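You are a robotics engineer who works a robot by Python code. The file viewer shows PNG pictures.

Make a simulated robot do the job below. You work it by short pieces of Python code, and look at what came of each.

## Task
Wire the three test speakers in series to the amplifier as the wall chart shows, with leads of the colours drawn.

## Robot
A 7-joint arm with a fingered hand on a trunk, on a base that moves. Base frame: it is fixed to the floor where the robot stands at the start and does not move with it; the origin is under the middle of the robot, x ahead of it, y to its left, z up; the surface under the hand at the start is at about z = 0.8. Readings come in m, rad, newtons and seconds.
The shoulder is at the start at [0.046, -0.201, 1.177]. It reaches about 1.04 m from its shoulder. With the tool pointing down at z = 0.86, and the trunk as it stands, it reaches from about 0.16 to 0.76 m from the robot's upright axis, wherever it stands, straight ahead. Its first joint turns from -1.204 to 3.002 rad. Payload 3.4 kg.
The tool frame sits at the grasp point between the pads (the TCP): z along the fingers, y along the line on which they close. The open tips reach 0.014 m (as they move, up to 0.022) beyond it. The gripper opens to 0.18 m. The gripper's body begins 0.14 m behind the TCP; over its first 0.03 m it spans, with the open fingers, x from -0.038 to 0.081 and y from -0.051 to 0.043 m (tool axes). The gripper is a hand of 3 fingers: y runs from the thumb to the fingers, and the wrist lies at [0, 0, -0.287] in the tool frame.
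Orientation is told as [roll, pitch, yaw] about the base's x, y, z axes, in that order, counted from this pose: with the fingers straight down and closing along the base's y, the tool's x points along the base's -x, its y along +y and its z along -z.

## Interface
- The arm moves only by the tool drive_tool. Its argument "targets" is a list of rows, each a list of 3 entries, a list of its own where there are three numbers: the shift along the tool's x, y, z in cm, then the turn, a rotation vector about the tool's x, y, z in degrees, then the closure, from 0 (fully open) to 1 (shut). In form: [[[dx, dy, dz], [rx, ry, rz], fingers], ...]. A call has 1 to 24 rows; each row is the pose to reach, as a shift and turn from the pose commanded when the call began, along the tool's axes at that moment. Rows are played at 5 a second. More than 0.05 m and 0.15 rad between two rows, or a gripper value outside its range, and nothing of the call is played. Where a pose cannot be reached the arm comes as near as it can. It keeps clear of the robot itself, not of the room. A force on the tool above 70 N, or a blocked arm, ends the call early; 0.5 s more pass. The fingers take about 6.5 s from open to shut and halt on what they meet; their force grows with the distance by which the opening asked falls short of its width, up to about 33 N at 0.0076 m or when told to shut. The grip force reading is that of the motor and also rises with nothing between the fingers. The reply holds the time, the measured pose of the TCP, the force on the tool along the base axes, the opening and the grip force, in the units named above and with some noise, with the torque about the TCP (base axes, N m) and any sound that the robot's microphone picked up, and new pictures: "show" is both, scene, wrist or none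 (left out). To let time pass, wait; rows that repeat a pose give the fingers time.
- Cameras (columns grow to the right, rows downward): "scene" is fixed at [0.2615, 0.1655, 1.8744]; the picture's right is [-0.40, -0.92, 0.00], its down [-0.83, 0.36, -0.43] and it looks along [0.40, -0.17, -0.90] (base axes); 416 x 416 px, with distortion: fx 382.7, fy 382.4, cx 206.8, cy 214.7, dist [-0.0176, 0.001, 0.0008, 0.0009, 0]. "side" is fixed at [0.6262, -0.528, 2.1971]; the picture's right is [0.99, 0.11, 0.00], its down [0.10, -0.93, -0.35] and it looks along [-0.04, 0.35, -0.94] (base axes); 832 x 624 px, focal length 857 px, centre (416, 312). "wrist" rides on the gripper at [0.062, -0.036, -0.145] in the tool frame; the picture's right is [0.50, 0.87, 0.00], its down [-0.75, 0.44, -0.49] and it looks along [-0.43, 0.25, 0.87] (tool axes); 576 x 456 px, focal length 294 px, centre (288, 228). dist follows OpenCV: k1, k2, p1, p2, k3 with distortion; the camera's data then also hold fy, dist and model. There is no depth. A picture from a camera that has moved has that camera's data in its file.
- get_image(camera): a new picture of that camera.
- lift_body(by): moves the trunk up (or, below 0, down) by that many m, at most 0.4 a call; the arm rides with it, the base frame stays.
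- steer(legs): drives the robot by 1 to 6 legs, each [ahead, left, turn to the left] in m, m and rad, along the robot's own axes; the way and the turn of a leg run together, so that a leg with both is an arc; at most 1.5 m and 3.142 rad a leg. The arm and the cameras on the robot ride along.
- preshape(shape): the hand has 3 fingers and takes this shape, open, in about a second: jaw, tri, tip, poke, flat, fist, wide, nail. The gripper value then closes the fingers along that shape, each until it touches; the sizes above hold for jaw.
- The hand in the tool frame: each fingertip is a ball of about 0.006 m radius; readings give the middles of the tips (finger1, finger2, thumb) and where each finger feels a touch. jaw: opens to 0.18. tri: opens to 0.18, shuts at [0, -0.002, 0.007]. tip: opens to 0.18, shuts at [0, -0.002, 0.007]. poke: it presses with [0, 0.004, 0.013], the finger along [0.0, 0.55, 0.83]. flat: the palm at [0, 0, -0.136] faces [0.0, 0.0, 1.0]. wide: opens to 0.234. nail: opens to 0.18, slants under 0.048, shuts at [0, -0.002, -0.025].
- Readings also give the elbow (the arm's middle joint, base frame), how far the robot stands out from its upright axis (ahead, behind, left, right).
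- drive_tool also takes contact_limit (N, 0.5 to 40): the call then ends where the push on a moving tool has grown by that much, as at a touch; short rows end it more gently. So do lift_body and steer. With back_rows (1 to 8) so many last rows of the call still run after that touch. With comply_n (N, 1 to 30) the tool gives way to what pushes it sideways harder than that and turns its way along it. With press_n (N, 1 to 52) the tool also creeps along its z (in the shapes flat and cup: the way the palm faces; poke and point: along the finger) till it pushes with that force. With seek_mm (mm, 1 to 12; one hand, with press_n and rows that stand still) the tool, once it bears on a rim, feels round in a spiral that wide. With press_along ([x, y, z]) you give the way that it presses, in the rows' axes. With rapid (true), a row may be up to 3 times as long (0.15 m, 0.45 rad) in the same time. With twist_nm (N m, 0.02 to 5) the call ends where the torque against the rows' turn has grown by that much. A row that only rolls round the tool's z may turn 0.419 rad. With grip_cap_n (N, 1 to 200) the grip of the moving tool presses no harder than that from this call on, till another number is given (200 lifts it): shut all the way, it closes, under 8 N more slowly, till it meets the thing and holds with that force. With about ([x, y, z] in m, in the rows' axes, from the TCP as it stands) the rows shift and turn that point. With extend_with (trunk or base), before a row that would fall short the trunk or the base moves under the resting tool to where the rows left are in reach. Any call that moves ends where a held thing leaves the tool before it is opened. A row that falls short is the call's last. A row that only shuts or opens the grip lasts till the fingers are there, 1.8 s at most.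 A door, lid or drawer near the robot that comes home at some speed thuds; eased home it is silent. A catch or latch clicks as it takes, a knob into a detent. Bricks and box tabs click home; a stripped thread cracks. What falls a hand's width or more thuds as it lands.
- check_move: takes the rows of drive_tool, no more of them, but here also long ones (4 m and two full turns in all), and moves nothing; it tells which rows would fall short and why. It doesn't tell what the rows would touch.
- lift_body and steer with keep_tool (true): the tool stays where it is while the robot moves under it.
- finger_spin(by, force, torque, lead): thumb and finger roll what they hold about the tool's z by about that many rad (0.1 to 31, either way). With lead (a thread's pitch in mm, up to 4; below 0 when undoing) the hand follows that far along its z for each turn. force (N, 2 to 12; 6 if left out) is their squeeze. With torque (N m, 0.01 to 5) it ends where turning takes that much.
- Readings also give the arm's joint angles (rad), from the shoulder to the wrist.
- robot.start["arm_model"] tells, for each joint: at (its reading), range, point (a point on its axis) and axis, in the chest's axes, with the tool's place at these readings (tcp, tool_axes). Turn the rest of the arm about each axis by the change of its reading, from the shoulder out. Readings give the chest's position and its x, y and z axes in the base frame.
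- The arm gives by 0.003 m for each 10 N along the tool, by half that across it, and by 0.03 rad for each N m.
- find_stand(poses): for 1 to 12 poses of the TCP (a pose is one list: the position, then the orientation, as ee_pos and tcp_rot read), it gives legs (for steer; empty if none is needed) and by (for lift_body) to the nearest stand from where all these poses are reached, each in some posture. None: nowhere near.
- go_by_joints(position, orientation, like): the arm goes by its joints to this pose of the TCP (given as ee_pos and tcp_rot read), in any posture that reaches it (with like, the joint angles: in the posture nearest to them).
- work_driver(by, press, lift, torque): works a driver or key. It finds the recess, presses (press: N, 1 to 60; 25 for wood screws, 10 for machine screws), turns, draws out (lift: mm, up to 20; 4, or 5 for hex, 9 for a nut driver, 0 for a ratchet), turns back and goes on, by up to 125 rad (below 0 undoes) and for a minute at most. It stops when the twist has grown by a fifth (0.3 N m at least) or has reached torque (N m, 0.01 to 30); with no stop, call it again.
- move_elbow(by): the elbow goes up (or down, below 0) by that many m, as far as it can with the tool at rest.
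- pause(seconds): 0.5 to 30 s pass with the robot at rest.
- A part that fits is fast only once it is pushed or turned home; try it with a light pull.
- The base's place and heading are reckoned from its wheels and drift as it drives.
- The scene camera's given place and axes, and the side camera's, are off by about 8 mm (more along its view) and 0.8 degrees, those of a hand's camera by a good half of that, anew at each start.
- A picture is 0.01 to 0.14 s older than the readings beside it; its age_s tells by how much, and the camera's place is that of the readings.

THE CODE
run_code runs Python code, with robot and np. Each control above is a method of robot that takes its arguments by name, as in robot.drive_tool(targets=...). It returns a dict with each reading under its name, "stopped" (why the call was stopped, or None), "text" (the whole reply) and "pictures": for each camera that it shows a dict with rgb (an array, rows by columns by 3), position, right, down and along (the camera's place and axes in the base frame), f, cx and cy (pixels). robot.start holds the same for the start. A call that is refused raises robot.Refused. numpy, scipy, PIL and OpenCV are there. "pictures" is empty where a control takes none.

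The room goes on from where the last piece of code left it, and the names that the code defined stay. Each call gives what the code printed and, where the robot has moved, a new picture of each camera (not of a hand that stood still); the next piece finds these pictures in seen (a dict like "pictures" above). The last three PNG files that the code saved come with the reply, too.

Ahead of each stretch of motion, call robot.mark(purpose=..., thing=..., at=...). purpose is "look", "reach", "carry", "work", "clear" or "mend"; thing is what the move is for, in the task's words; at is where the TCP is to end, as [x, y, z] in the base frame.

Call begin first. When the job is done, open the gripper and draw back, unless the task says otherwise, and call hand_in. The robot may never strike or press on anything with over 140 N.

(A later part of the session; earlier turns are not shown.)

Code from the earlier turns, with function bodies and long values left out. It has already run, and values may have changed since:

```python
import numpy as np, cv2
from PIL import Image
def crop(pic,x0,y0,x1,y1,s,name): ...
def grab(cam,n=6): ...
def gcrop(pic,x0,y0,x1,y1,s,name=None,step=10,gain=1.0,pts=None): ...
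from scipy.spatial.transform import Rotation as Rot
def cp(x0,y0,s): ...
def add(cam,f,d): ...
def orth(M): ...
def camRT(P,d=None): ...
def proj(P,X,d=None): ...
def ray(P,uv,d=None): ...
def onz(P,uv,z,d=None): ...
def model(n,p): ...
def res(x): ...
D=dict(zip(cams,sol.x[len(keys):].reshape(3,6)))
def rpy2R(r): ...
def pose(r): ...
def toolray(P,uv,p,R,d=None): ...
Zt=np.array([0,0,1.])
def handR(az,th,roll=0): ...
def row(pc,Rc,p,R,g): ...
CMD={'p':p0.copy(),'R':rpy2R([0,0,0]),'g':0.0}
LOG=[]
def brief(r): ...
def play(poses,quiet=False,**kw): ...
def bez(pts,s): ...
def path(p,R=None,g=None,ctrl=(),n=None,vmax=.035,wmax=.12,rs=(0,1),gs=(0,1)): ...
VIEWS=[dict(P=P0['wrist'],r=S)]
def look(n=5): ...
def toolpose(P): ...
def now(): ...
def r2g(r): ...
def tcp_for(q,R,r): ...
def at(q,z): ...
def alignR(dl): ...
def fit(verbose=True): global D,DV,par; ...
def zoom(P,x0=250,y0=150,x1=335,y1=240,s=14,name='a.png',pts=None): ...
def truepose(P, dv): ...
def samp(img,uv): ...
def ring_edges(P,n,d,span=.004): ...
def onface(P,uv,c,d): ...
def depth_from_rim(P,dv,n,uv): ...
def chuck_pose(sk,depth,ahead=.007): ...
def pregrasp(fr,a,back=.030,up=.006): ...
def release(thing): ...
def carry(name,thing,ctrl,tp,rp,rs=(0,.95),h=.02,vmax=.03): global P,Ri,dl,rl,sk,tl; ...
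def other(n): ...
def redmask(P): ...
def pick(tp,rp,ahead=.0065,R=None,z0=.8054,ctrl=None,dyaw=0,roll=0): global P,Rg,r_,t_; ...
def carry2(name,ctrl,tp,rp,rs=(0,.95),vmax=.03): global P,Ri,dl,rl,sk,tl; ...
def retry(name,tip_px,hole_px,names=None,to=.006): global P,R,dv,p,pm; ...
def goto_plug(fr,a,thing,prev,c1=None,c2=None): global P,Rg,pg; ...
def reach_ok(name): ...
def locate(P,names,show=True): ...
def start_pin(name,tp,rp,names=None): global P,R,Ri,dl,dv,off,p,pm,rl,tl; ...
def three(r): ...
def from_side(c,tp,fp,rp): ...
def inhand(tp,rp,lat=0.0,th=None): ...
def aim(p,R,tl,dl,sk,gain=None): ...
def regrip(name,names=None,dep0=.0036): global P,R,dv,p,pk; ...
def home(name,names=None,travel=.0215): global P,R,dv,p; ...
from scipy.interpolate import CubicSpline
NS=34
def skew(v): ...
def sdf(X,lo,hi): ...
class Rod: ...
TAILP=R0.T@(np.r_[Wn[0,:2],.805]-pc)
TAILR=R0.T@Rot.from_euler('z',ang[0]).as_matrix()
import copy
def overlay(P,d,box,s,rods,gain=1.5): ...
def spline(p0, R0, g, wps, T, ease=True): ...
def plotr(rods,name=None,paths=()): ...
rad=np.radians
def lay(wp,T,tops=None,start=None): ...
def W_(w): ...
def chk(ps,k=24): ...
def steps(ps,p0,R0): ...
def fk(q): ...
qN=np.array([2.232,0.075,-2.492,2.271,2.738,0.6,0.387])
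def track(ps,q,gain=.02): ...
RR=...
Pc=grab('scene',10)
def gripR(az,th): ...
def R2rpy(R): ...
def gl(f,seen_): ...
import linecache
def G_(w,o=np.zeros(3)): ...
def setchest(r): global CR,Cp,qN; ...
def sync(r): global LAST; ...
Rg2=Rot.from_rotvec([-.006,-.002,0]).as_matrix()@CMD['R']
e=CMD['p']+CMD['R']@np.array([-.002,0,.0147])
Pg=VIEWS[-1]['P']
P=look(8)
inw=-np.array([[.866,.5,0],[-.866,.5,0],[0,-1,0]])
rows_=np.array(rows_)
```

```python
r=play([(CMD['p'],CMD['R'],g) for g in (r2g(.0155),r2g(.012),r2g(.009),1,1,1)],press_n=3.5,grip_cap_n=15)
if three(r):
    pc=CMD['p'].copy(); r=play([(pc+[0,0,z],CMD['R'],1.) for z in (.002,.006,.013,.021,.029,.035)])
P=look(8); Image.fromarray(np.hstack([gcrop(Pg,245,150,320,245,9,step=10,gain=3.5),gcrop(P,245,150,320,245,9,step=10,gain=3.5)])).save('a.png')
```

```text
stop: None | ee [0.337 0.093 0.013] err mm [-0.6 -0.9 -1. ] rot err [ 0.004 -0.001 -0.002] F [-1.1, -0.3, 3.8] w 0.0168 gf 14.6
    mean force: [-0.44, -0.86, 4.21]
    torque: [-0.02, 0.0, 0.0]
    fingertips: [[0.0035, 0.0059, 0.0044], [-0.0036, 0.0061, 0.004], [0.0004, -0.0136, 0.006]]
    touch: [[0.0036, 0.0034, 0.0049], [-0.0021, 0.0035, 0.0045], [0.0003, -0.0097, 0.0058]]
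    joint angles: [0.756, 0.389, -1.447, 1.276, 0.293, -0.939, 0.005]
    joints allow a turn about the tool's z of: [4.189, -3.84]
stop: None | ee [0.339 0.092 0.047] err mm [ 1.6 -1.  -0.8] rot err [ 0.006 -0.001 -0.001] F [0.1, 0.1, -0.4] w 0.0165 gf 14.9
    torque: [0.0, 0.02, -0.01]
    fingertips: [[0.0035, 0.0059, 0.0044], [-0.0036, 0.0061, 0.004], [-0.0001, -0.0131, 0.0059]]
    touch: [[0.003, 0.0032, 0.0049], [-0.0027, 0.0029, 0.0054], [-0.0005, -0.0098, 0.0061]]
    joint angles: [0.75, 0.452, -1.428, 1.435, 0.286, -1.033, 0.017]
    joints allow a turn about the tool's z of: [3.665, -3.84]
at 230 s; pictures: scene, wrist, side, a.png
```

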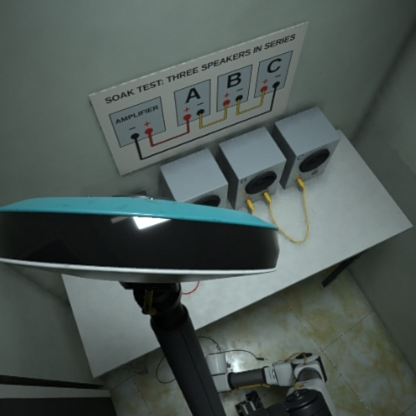

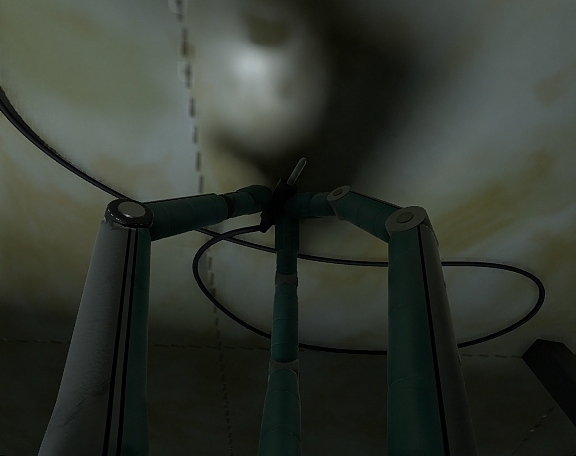

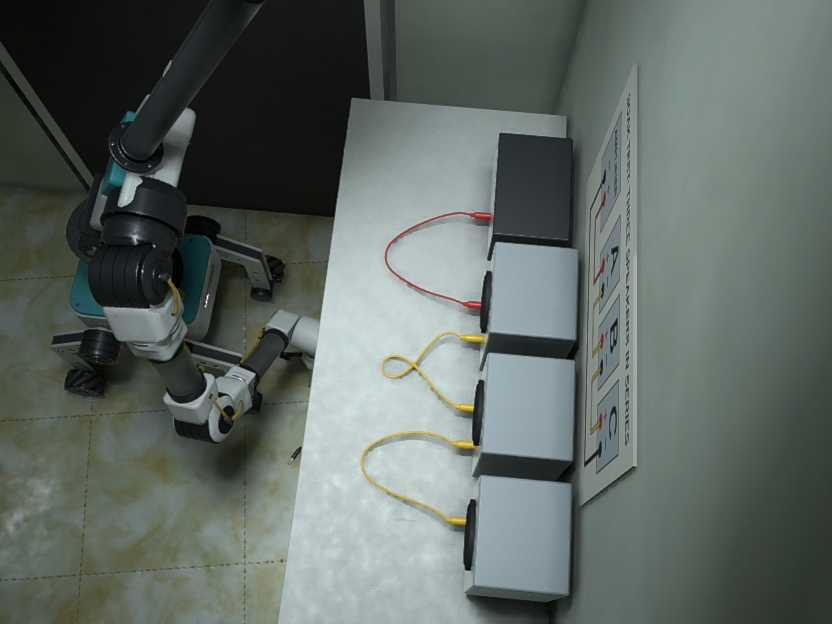

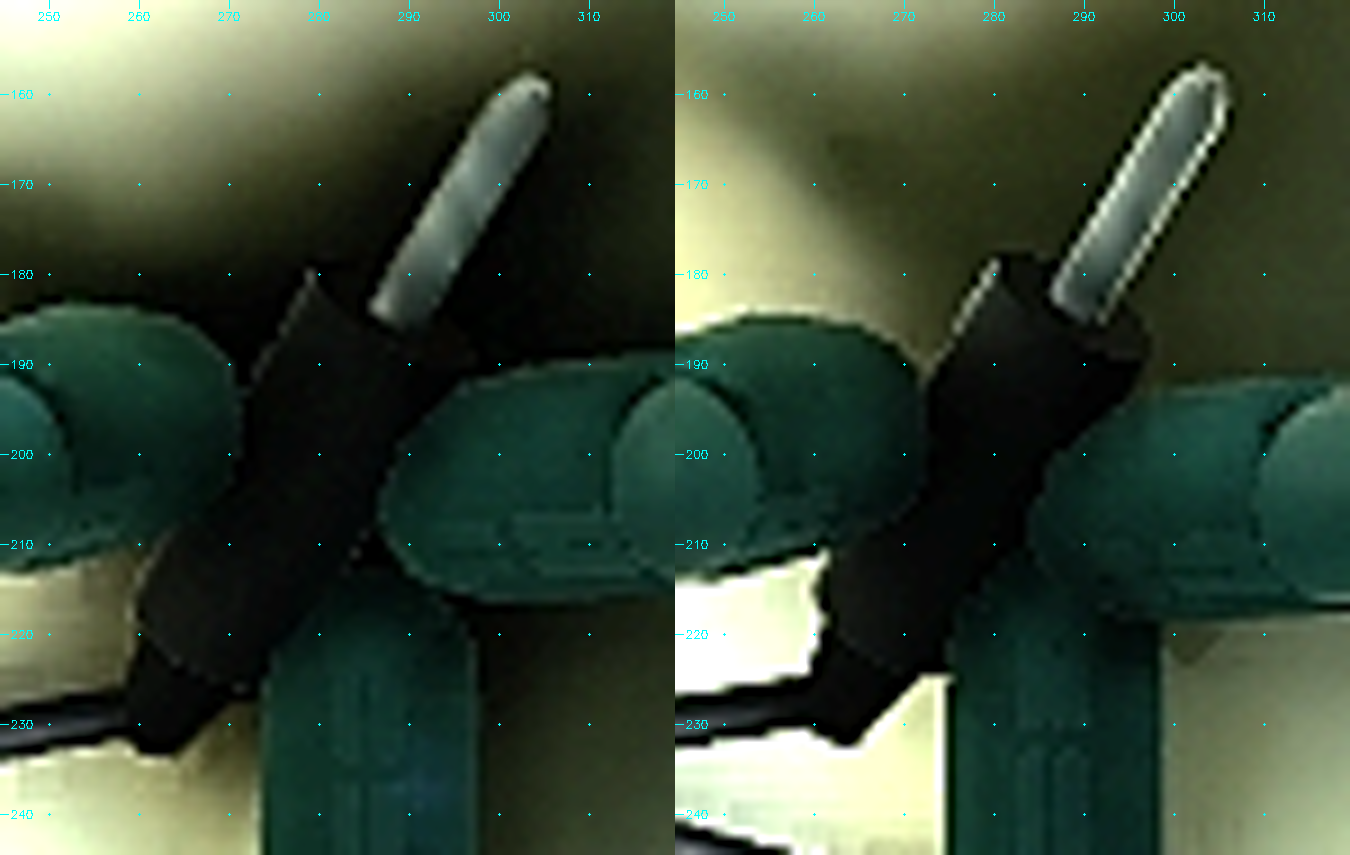

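```python
Phold=P; setchest(LAST)
c=cp(140,315,7)
px=[(527,343),(548,322),(563,280),(560,225),(530,180),(480,152),(420,150),(340,175),(250,228),(175,295),(128,360),(116,420),(135,462),(175,478),(225,465),(300,410),(380,345),(470,295),(560,268),(640,252),(710,248),(765,260),(815,305)]
W=np.array([onz(Pc,c(*u),.003,D['scene']) for u in px]); s_=np.r_[0,np.cumsum(np.linalg.norm(np.diff(W,axis=0),axis=1))]; print(s_[-1])
Wf=CubicSpline(s_,W)(np.linspace(0,s_[-1],NS+1)); af=np.r_[np.arctan2(*np.diff(Wf,axis=0)[:,1::-1].T),rad(-118)]
PINCH=(TAILP.copy(),TAILR.copy())
JAW=(np.array([-.0225,-.004,.007]),gripR(0,0).T@Rot.from_euler('z',np.pi).as_matrix())
TAILP,TAILR=JAW
pN,RN,gN=CMD['p'].copy(),CMD['R'].copy(),1.
base=[]
for a in [(.11,.3,.2,.8),(.12,.4,.3,.8),(.13,.5,.3,.5),(.12,.6,.45,1.),(.115,.8,.3,.8)]:
    b=Rod(*a); b.R=Rot.from_euler('z',af[:,None]).as_matrix(); p0=pN-[0,0,.036]; b.x0=p0+RN@TAILP; b.R0=RN@TAILR; b.X=b.pts(b.R); b.r=b.res(b.R)
    base.append(b.run([(p0,RN),(pN-[0,0,.018],RN),(pN,RN)],p0,RN,settle=3))
L0=spline(pN,RN,1.,[(pN+[0,0,.39],RN)],4.4)
L1=spline(*L0[-1],[G_(w) for w in [(.315,.11,.62,130,25),(.30,.13,.85,100,55),(.31,.12,1.05,88,72)]],4.8)
L2=spline(*L1[-1],[G_(w) for w in [(.35,.04,1.35,75,88),(.37,-.08,1.66,52,102)]],4.8)
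L3=spline(*L2[-1],[G_(w) for w in [(.385,-.20,1.86,28,110),(.49,-.36,1.88,0,113),(.585,-.48,1.85,-20,115)]],4.8)
for L,p0 in [(L1,L0),(L2,L1),(L3,L2)]: print(steps(L,*p0[-1][:2]))
top=[]
for b in base:
    b=copy.deepcopy(b); pp,RR_=pN,RN; tr=[]; ed=[]; mn=[]
    for seg in (L0,L1,L2,L3):
        for x in seg+[seg[-1]]*4:
            b.run([x],pp,RR_); pp,RR_=x[:2]; tr.append(b.X[-1]); u=(b.X[:,2]>.74)&(b.X[:,2]<.81); ed.append(b.X[u,0].max() if u.any() else 0); mn.append(b.X[:,0].min())
    top.append(b); tr=np.array(tr); print(tr[25],tr[53],tr[-1],np.ptp(tr[-5:],axis=0),max(ed),min(mn))
print('RR',RR)
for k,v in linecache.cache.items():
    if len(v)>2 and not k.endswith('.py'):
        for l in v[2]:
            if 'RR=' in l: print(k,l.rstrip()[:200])
```

```text
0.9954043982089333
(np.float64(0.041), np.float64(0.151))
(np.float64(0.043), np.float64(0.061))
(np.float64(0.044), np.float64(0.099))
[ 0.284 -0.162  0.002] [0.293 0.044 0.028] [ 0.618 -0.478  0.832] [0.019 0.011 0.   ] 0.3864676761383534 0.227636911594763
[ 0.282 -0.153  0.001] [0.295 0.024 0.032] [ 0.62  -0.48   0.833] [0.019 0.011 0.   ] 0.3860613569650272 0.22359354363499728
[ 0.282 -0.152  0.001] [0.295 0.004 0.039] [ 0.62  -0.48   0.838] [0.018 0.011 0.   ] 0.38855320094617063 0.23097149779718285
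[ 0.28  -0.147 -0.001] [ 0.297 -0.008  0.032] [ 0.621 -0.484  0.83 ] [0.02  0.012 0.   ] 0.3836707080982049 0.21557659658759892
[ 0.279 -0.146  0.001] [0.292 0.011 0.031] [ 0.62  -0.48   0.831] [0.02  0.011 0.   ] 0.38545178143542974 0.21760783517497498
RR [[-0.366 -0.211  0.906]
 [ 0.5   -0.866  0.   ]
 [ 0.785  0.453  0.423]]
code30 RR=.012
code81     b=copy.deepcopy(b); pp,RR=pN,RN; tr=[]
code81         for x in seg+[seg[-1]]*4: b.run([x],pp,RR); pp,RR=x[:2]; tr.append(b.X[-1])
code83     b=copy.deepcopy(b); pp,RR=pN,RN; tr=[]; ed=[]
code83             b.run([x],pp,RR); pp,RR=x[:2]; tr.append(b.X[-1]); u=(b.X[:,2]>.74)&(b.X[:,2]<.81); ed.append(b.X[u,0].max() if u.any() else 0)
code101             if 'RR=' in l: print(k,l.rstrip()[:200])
at 230 s; pictures: none, as the robot has not moved
```

```python
RR=.012
def clear(T):
    o=[]
    for q in T[:,:7]:
        p1,R1,jp,_=fk(q); pts=[(jp[3],.09),(jp[5],.07),(jp[6],.075)]+[(jp[3]+(jp[5]-jp[3])*k,.06) for k in (.25,.5,.75)]+[(jp[1]+(jp[3]-jp[1])*k,.06) for k in (.5,.75)]+[(p1+R1@np.array(v),r_r) for v,r_r in [((0,0,-.22),.06),((0,0,-.16),.06),((0,0,-.09),.05),((.062,-.036,-.155),.03)]]
        X=np.array([a for a,_ in pts]); rr=np.array([b for _,b in pts])
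        o.append(min((sdf(X,*b)[0]+.004-rr).min() for b in [(np.array([.412,-.61,.74]),np.array([.9,.42,.8])),(np.array([.686,-.46,.7]),np.array([.9,.06,1.0])),(np.array([.69,.1,.7]),np.array([.9,.32,.91]))]))
    return np.array(o)
La=spline(pN,RN,1.,[G_((.305,.105,.11,135,0))],1.8)
L0=spline(*La[-1],[(La[-1][0]+[0,0,.4],La[-1][1])],4.4)
L1=spline(*L0[-1],[G_(w) for w in [(.30,.12,.66,100,14),(.30,.14,.86,88,45),(.31,.13,1.08,85,70)]],4.8)
L2=spline(*L1[-1],[G_(w) for w in [(.35,.05,1.36,75,86),(.37,-.08,1.66,52,102)]],4.8)
L3=spline(*L2[-1],[G_(w) for w in [(.385,-.20,1.86,28,110),(.48,-.36,1.88,0,113),(.56,-.48,1.85,-20,115)]],4.8)
for L,p0 in [(L1,L0),(L2,L1),(L3,L2)]: print(steps(L,*p0[-1][:2]))
Cp=np.array([-.06,.175,1.307]); CR=Rot.from_euler('y',.02).as_matrix()
T_=track([L0[-1]]*3+L1+L2+L3,np.array([0.923,0.384,-2.126,1.377,0.791,-0.782,0.328]),.005); print(np.c_[T_,clear(T_)][2::4]); setchest(LAST)
print(chk(La))
```

```text
(np.float64(0.038), np.float64(0.138))
(np.float64(0.041), np.float64(0.062))
(np.float64(0.042), np.float64(0.099))
[[ 0.764  0.42  -1.946  1.442  0.721 -0.912  0.697  0.     0.194 -0.152  1.034  0.032]
 [ 0.741  0.5   -1.829  1.566  0.734 -0.974  0.762  0.     0.183 -0.18   1.039  0.028]
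 [ 0.72   0.696 -1.623  1.89   0.815 -1.051  1.08   0.     0.159 -0.245  1.066  0.045]
 [ 0.717  0.99  -1.418  2.218  1.097 -0.827  1.101  0.     0.113 -0.327  1.13   0.081]
 [ 0.766  1.237 -1.241  2.399  1.61  -0.601  0.886  0.     0.069 -0.376  1.203  0.177]
 [ 0.798  1.357 -1.06   2.426  2.122 -0.566  0.609  0.     0.044 -0.392  1.243  0.253]
 [ 0.798  1.39  -0.991  2.417  2.301 -0.573  0.51   0.     0.035 -0.396  1.254  0.279]
 [ 0.82   1.432 -0.928  2.418  2.413 -0.584  0.489  0.     0.026 -0.399  1.268  0.309]
 [ 0.883  1.542 -0.753  2.381  2.719 -0.632  0.453  0.    -0.004 -0.406  1.306  0.39 ]
 [ 1.357  1.638 -0.907  2.272  2.862 -0.697  0.578  0.031 -0.04  -0.407  1.329  0.464]
 [ 1.948  1.658 -1.16   2.211  2.747 -0.635  1.018  0.    -0.053 -0.408  1.32   0.584]
 [ 2.     1.611 -1.033  2.124  2.509 -0.617  1.337  0.    -0.04  -0.407  1.329  0.606]
 [ 1.984  1.585 -0.963  2.087  2.412 -0.623  1.444  0.    -0.032 -0.407  1.334  0.605]
 [ 1.984  1.523 -0.884  2.047  2.232 -0.658  1.616  0.    -0.012 -0.405  1.345  0.6  ]
 [ 2.1    1.331 -0.81   1.867  1.843 -0.839  1.876  0.     0.044 -0.39   1.384  0.6  ]
 [ 2.172  1.234 -0.824  1.715  1.467 -0.941  1.946  0.     0.068 -0.377  1.41   0.61 ]
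 [ 2.108  1.138 -0.893  1.486  1.031 -0.857  1.923  0.     0.105 -0.36   1.418  0.6  ]
 [ 2.004  1.072 -0.901  1.312  0.716 -0.73   1.974  0.     0.136 -0.347  1.41   0.58 ]
 [ 1.947  1.034 -0.865  1.237  0.589 -0.686  1.996  0.     0.152 -0.34   1.405  0.568]]
every row is in reach
fingertips at the last pose, as now bent (base frame): [[0.306, 0.111, 0.106], [0.312, 0.106, 0.106], [0.296, 0.095, 0.104]]
at 230 s; pictures: scene, wrist, side
```

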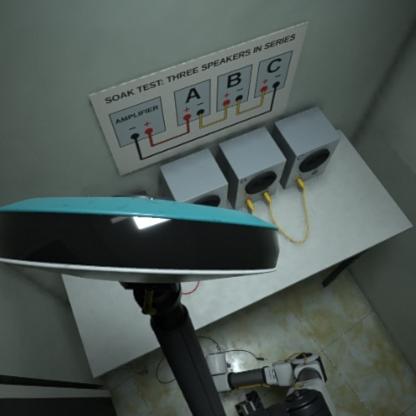

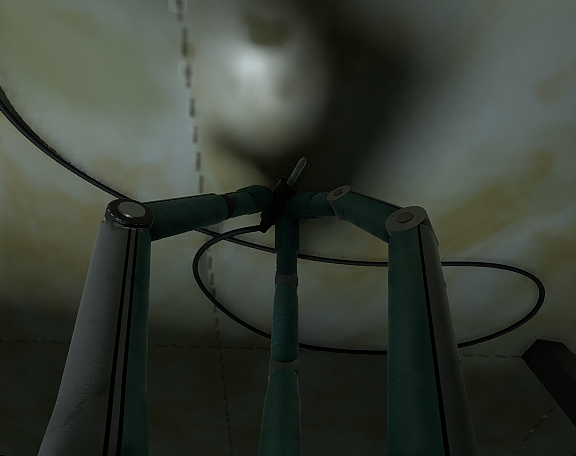

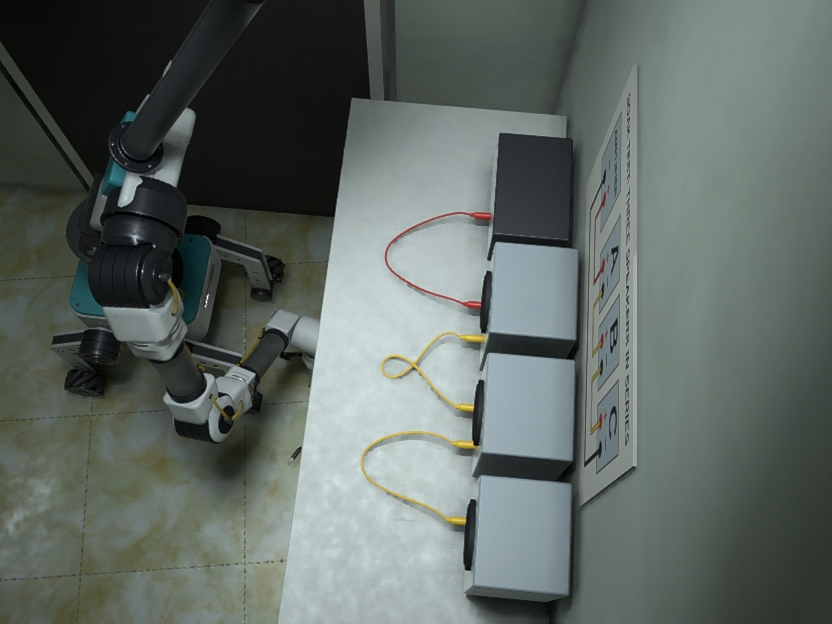

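```python
robot.mark(purpose='mend',thing='black lead: lift it from the floor and lay it along the bench',at=[.57,.30,.815])
La=spline(pN,RN,1.,[G_((.295,.105,.11,132,0))],1.8)
r=play(La)
if three(r):
    r=robot.lift_body(by=.40); sync(r)
def hold_pic(gain=2.5):
    global P
    P=look(6); Image.fromarray(np.hstack([gcrop(Phold,245,150,320,245,8,step=10,gain=3.5),gcrop(P,245,150,320,245,8,step=10,gain=gain)])).save('a.png')
hold_pic()
```

```text
stop: None | ee [0.295 0.104 0.111] err mm [-0.4 -0.8  0.5] rot err [0.006 0.004 0.003] F [0.7, 0.7, 0.1] w 0.0164 gf 15.1
    torque: [0.02, -0.01, 0.01]
    fingertips: [[0.0035, 0.0059, 0.0044], [-0.0036, 0.0061, 0.004], [-0.0001, -0.0131, 0.0059]]
    touch: [[0.003, 0.0033, 0.0051], [-0.0015, 0.0031, 0.0063], [-0.0001, -0.0106, 0.0073]]
    joint angles: [0.567, 0.497, -1.255, 1.705, 0.169, -1.234, 0.501]
    joints allow a turn about the tool's z of: [2.793, -4.538]
clock: 237.3
ee_pos: [0.2941, 0.1039, 0.5093]
tcp_rot: [0.0, 0.004, -0.836]
contact_force: [0.2, -0.1, -0.3]
torque: [-0.03, 0.0, 0.02]
gripper_width: 0.0164
gripper_force: 14.8
shape: jaw
fingertips: [[0.0035, 0.0059, 0.0044], [-0.0036, 0.0061, 0.004], [-0.0001, -0.0131, 0.0059]]
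touch: [[0.0032, 0.0031, 0.0053], [-0.0019, 0.0026, 0.0047], [0.0007, -0.0102, 0.0068]]
joint angles: [0.194, 0.3, -1.04, 1.391, 0.328, -1.241, 0.195]
elbow: [0.0389, -0.1109, 0.9424]
trunk travel left (down, up): [-0.414, 0.128]
robot x, y, heading: [-0.0698, 0.174, -0.002]
stands out: [0.429, 0.286, 0.271, 0.376]
chest position: [-0.064, 0.1742, 1.3078]
chest axes: [[0.9999, 0.0006, -0.0126], [-0.0006, 1.0, 0.0028], [0.0126, -0.0028, 0.9999]]
at 237 s; pictures: scene, wrist, side, a.png
```

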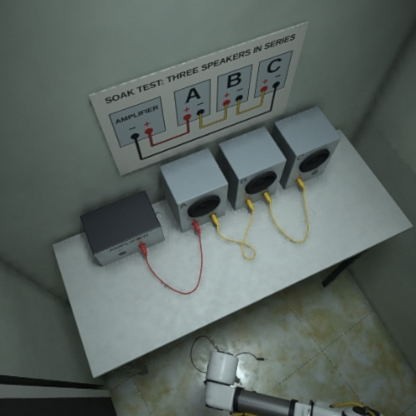

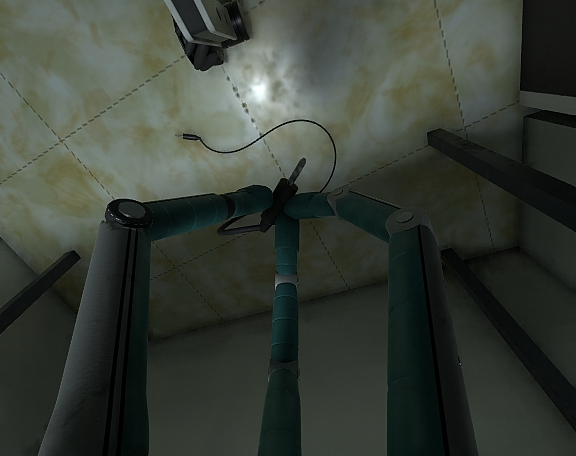

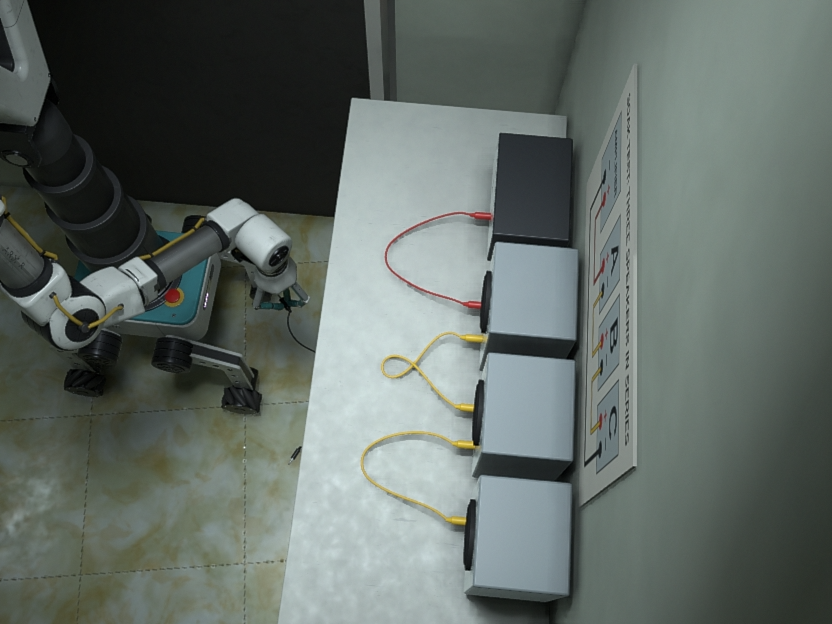

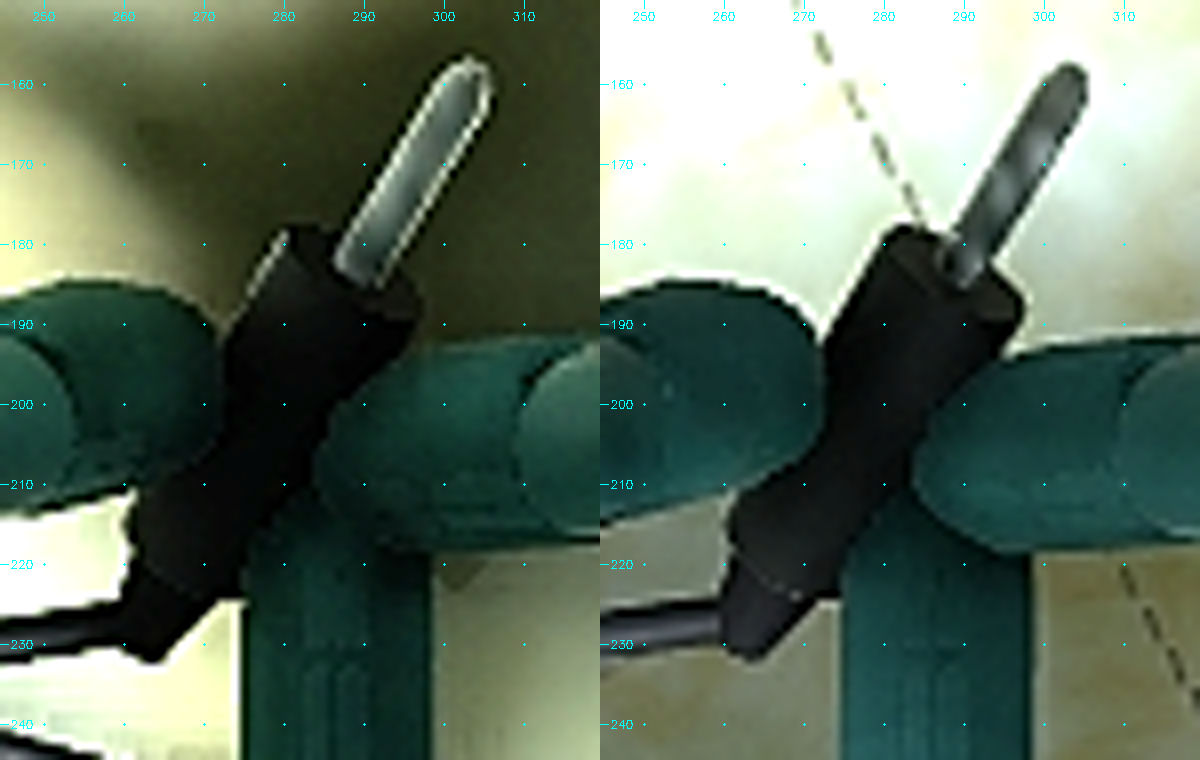

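```python
base=[b.run(La+spline(*La[-1],[(CMD['p'],CMD['R'])],4.4),pN,RN,settle=3) for b in base]
pN,RN=CMD['p'].copy(),CMD['R'].copy()
L1=spline(pN,RN,1.,[G_(w) for w in [(.295,.12,.66,100,14),(.30,.14,.86,88,45),(.32,.13,1.08,80,66)]],4.8)
L2=spline(*L1[-1],[G_(w) for w in [(.36,.06,1.36,66,80),(.37,-.08,1.66,48,98)]],4.8)
L3=spline(*L2[-1],[G_(w) for w in [(.385,-.20,1.86,25,108),(.48,-.36,1.88,-2,112),(.56,-.48,1.85,-22,113)]],4.8)
L4=spline(*L3[-1],[G_(w) for w in [(.56,-.46,1.77,-20,108),(.60,-.24,1.56,-5,88),(.63,.0,1.33,12,65)]],4.8)
L5=spline(*L4[-1],[G_(w) for w in [(.63,.20,1.10,28,35),(.59,.29,.92,36,10),(.575,.30,.83,38,0)]],4.8)
al=L1+L2+L3+L4+L5
for L in (L1,L1+L2,L1+L2+L3,al): print(chk(L).split('\n')[0])
T_=track(al,qN,.005); print(np.c_[T_,clear(T_)][3::4]); print(steps(al,pN,RN))
```

```text
every row is in reach
every row is in reach
every row is in reach
every row is in reach
[[ 0.181  0.343 -0.989  1.518  0.395 -1.308  0.287  0.     0.033 -0.127  0.945  0.037]
 [ 0.114  0.415 -0.801  1.85   0.541 -1.483  0.602  0.     0.012 -0.157  0.951  0.05 ]
 [ 0.034  0.561 -0.511  2.201  0.966 -1.457  0.758  0.    -0.012 -0.214  0.975  0.083]
 [-0.011  0.679 -0.229  2.41   1.356 -1.336  0.894  0.    -0.023 -0.259  1.004  0.179]
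 [ 0.009  0.749 -0.055  2.493  1.579 -1.24   1.     0.    -0.016 -0.283  1.025  0.257]
 [ 0.022  0.805 -0.012  2.509  1.662 -1.167  1.03   0.    -0.013 -0.3    1.042  0.284]
 [ 0.055  0.875  0.025  2.513  1.722 -1.1    1.089  0.009 -0.005 -0.319  1.064  0.311]
 [ 0.158  0.997  0.181  2.513  1.873 -0.999  1.257  0.021  0.014 -0.349  1.111  0.382]
 [ 0.312  1.188  0.376  2.485  2.054 -0.868  1.465  0.     0.02  -0.384  1.191  0.463]
 [ 0.475  1.358  0.472  2.337  2.121 -0.784  1.614  0.     0.008 -0.402  1.261  0.523]
 [ 0.602  1.534  0.427  2.174  2.212 -0.698  1.62   0.    -0.023 -0.408  1.324  0.591]
 [ 0.608  1.616  0.424  2.106  2.282 -0.657  1.586  0.    -0.041 -0.406  1.35   0.623]
 [ 0.538  1.745  0.488  2.031  2.347 -0.596  1.57   0.    -0.065 -0.399  1.393  0.663]
 [ 0.417  1.951  0.616  1.82   2.314 -0.546  1.64   0.    -0.088 -0.373  1.466  0.698]
 [ 0.442  2.09   0.46   1.701  2.021 -0.409  1.848  0.    -0.107 -0.349  1.505  0.72 ]
 [ 0.255  2.566 -0.102  1.492  2.097  0.145  2.038  0.004 -0.095 -0.235  1.627  0.765]
 [ 0.015  2.566 -0.153  1.257  2.802  0.181  1.429  0.085 -0.018 -0.236  1.629  0.73 ]
 [-0.08   2.566 -0.251  1.227  2.862  0.264  1.466  0.149  0.012 -0.239  1.622  0.68 ]
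 [-0.035  2.566 -0.266  1.355  2.862  0.303  1.439  0.133 -0.003 -0.239  1.625  0.656]
 [ 0.057  2.566 -0.265  1.643  2.862  0.339  1.399  0.107 -0.031 -0.239  1.627  0.595]
 [ 0.024  2.566 -0.163  1.94   2.862  0.39   1.453  0.121 -0.02  -0.236  1.628  0.478]
 [-0.094  2.566 -0.007  2.082  2.862  0.395  1.467  0.111  0.018 -0.232  1.626  0.396]
 [-0.227  2.566  0.11   2.106  2.862  0.391  1.474  0.123  0.06  -0.229  1.616  0.343]
 [-0.278  2.566  0.149  2.102  2.862  0.388  1.476  0.132  0.076 -0.228  1.611  0.324]
 [-0.317  2.566  0.175  2.096  2.862  0.367  1.49   0.149  0.087 -0.227  1.606  0.308]
 [-0.452  2.566  0.239  2.053  2.862  0.296  1.539  0.209  0.126 -0.225  1.587  0.251]
 [-0.699  2.566  0.302  1.932  2.862  0.159  1.625  0.315  0.189 -0.224  1.537  0.148]
 [-0.946  2.566  0.31   1.846  2.751  0.017  1.922  0.452  0.237 -0.224  1.473  0.102]
 [-1.152  2.566  0.955  1.595  1.709 -0.86   2.341  0.384  0.268 -0.21   1.425  0.098]
 [-1.152  2.566  0.938  1.565  1.743 -0.871  2.309  0.42   0.268 -0.21   1.425  0.092]]
(np.float64(0.052), np.float64(0.128))
at 237 s; pictures: scene, wrist, side
```

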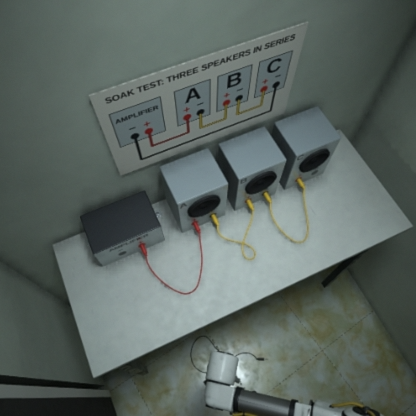

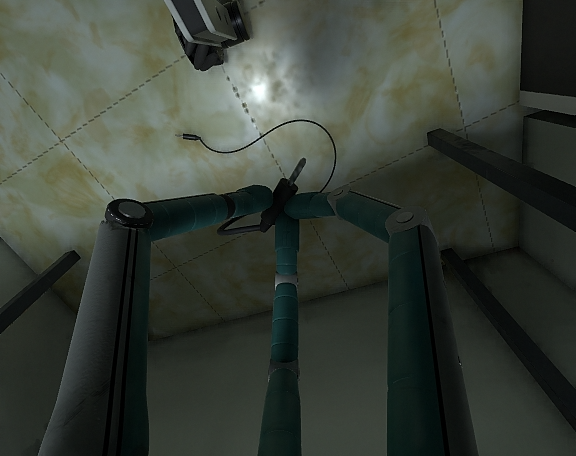

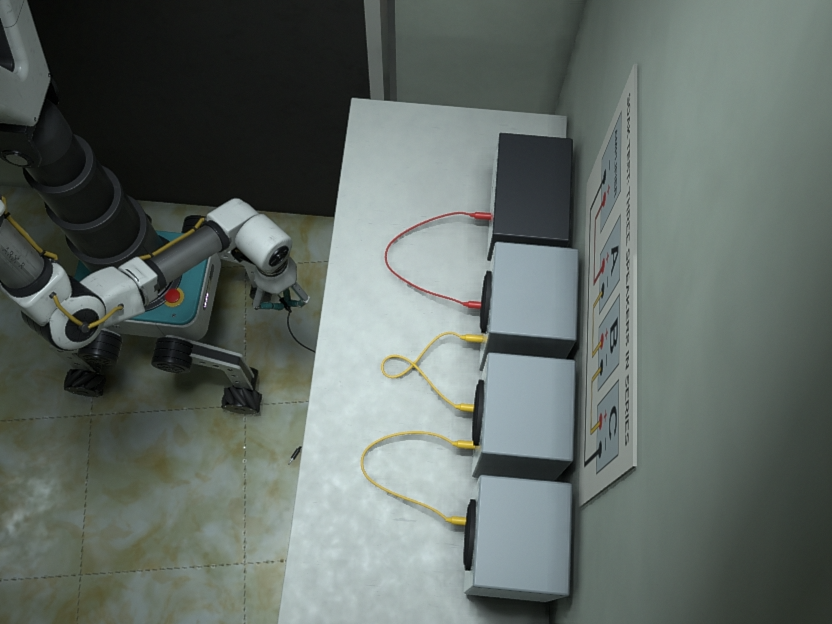

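```python
L1=spline(pN,RN,1.,[G_(w) for w in [(.295,.12,.66,100,14),(.32,.14,.86,88,42),(.365,.13,1.08,83,62)]],4.8)
L2=spline(*L1[-1],[G_(w) for w in [(.39,.06,1.36,70,78),(.375,-.08,1.66,48,96)]],4.8)
L3=spline(*L2[-1],[G_(w) for w in [(.38,-.20,1.86,25,106),(.48,-.36,1.88,-2,110),(.56,-.48,1.85,-22,110)]],4.8)
T_=track(L1,qN,.005); print(clear(T_).min())
if chk(L1).startswith('every') and chk(L1+L2+L3+L4+L5).startswith('every') and clear(T_).min()>.025:
    r=play(L1); setchest(r); print(r['elbow']); hold_pic(2)
    for L in (L2,L2+L3,L2+L3+L4+L5): print(chk(L).split('\n')[0])
```

```text
0.03465673521413508
stop: None | ee [0.365 0.132 1.08 ] err mm [0.1 1.5 0. ] rot err [ 0.002 -0.002  0.001] F [0.1, -0.3, -0.5] w 0.0164 gf 15.4
    torque: [0.01, -0.01, 0.0]
    fingertips: [[0.0035, 0.0059, 0.0044], [-0.0036, 0.0061, 0.004], [-0.0001, -0.0131, 0.0059]]
    touch: [[0.0029, 0.003, 0.0045], [-0.0023, 0.0035, 0.0049], [0.0004, -0.0102, 0.0066]]
    joint angles: [0.234, 0.424, 0.033, 2.379, 1.539, -1.653, 1.054]
    joints allow a turn about the tool's z of: [1.92, -4.014]
[0.0619, -0.1811, 0.9775]
every row is in reach
every row is in reach
every row is in reach
at 244 s; pictures: scene, wrist, side, a.png
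```

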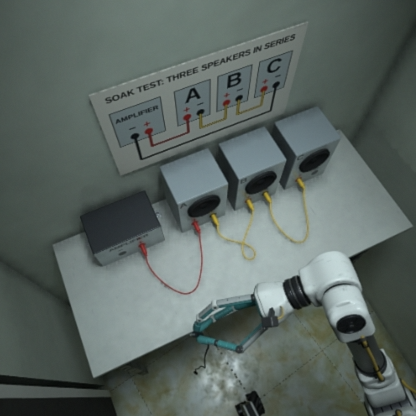

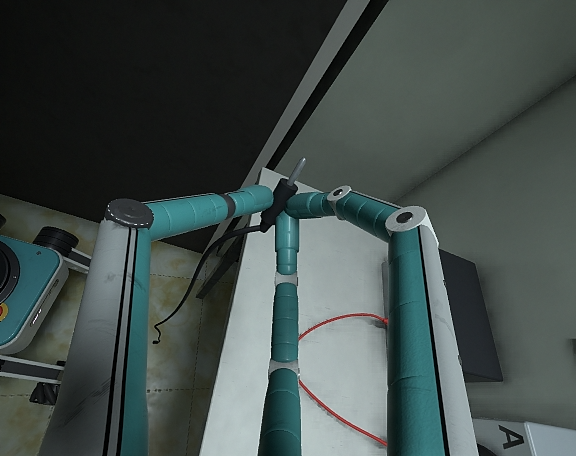

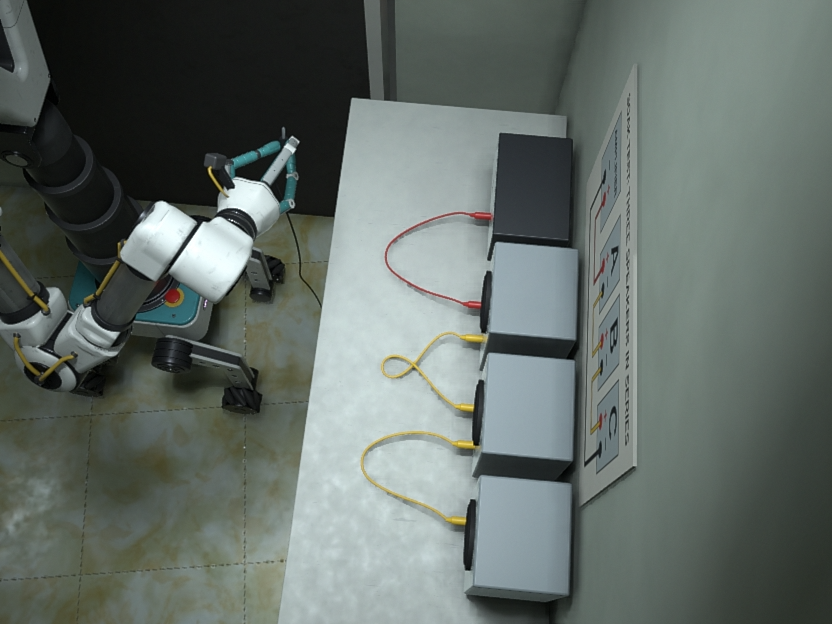

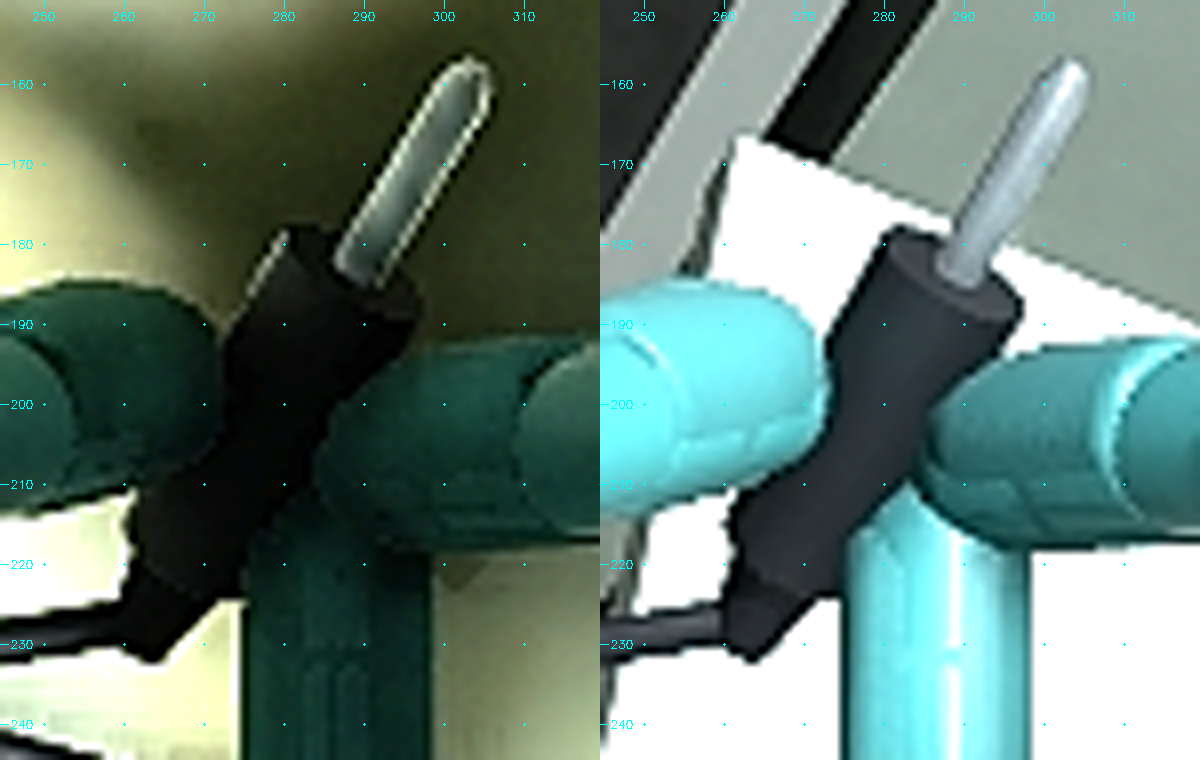

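```python
r=play(L2); setchest(r); print(r['elbow']); hold_pic(1.5)
base=[b.run(L1,pN,RN,settle=4).run(L2,*L1[-1][:2],settle=4) for b in base]
Ps=grab('side',1); Pc=grab('scene',1)
Image.fromarray(overlay(Pc,D['scene'],(150,200,416,416),4,base[1:2])).save('b.png')
Image.fromarray(overlay(Ps,D['side'],(100,100,400,500),3,base[1:2])).save('c.png')
print(base[1].X[-1])
```

```text
stop: None | ee [ 0.374 -0.08   1.661] err mm [-0.9 -0.2  0.7] rot err [0.004 0.    0.002] F [0.4, 0.5, 0.0] w 0.0164 gf 14.7
    torque: [0.0, 0.01, 0.0]
    fingertips: [[0.004, 0.0051, 0.0041], [-0.0036, 0.0061, 0.004], [-0.0001, -0.0131, 0.0059]]
    touch: [[0.0032, 0.0023, 0.0041], [-0.0021, 0.0025, 0.0051], [0.0004, -0.0102, 0.0067]]
    joint angles: [1.312, 0.787, 0.248, 2.138, 1.628, -1.492, 1.95]
    joints allow a turn about the tool's z of: [1.047, -4.887]
[0.2204, -0.301, 1.2683]
[ 0.379 -0.054  0.639]
at 252 s; pictures: scene, wrist, side, a.png, b.png, c.png
```

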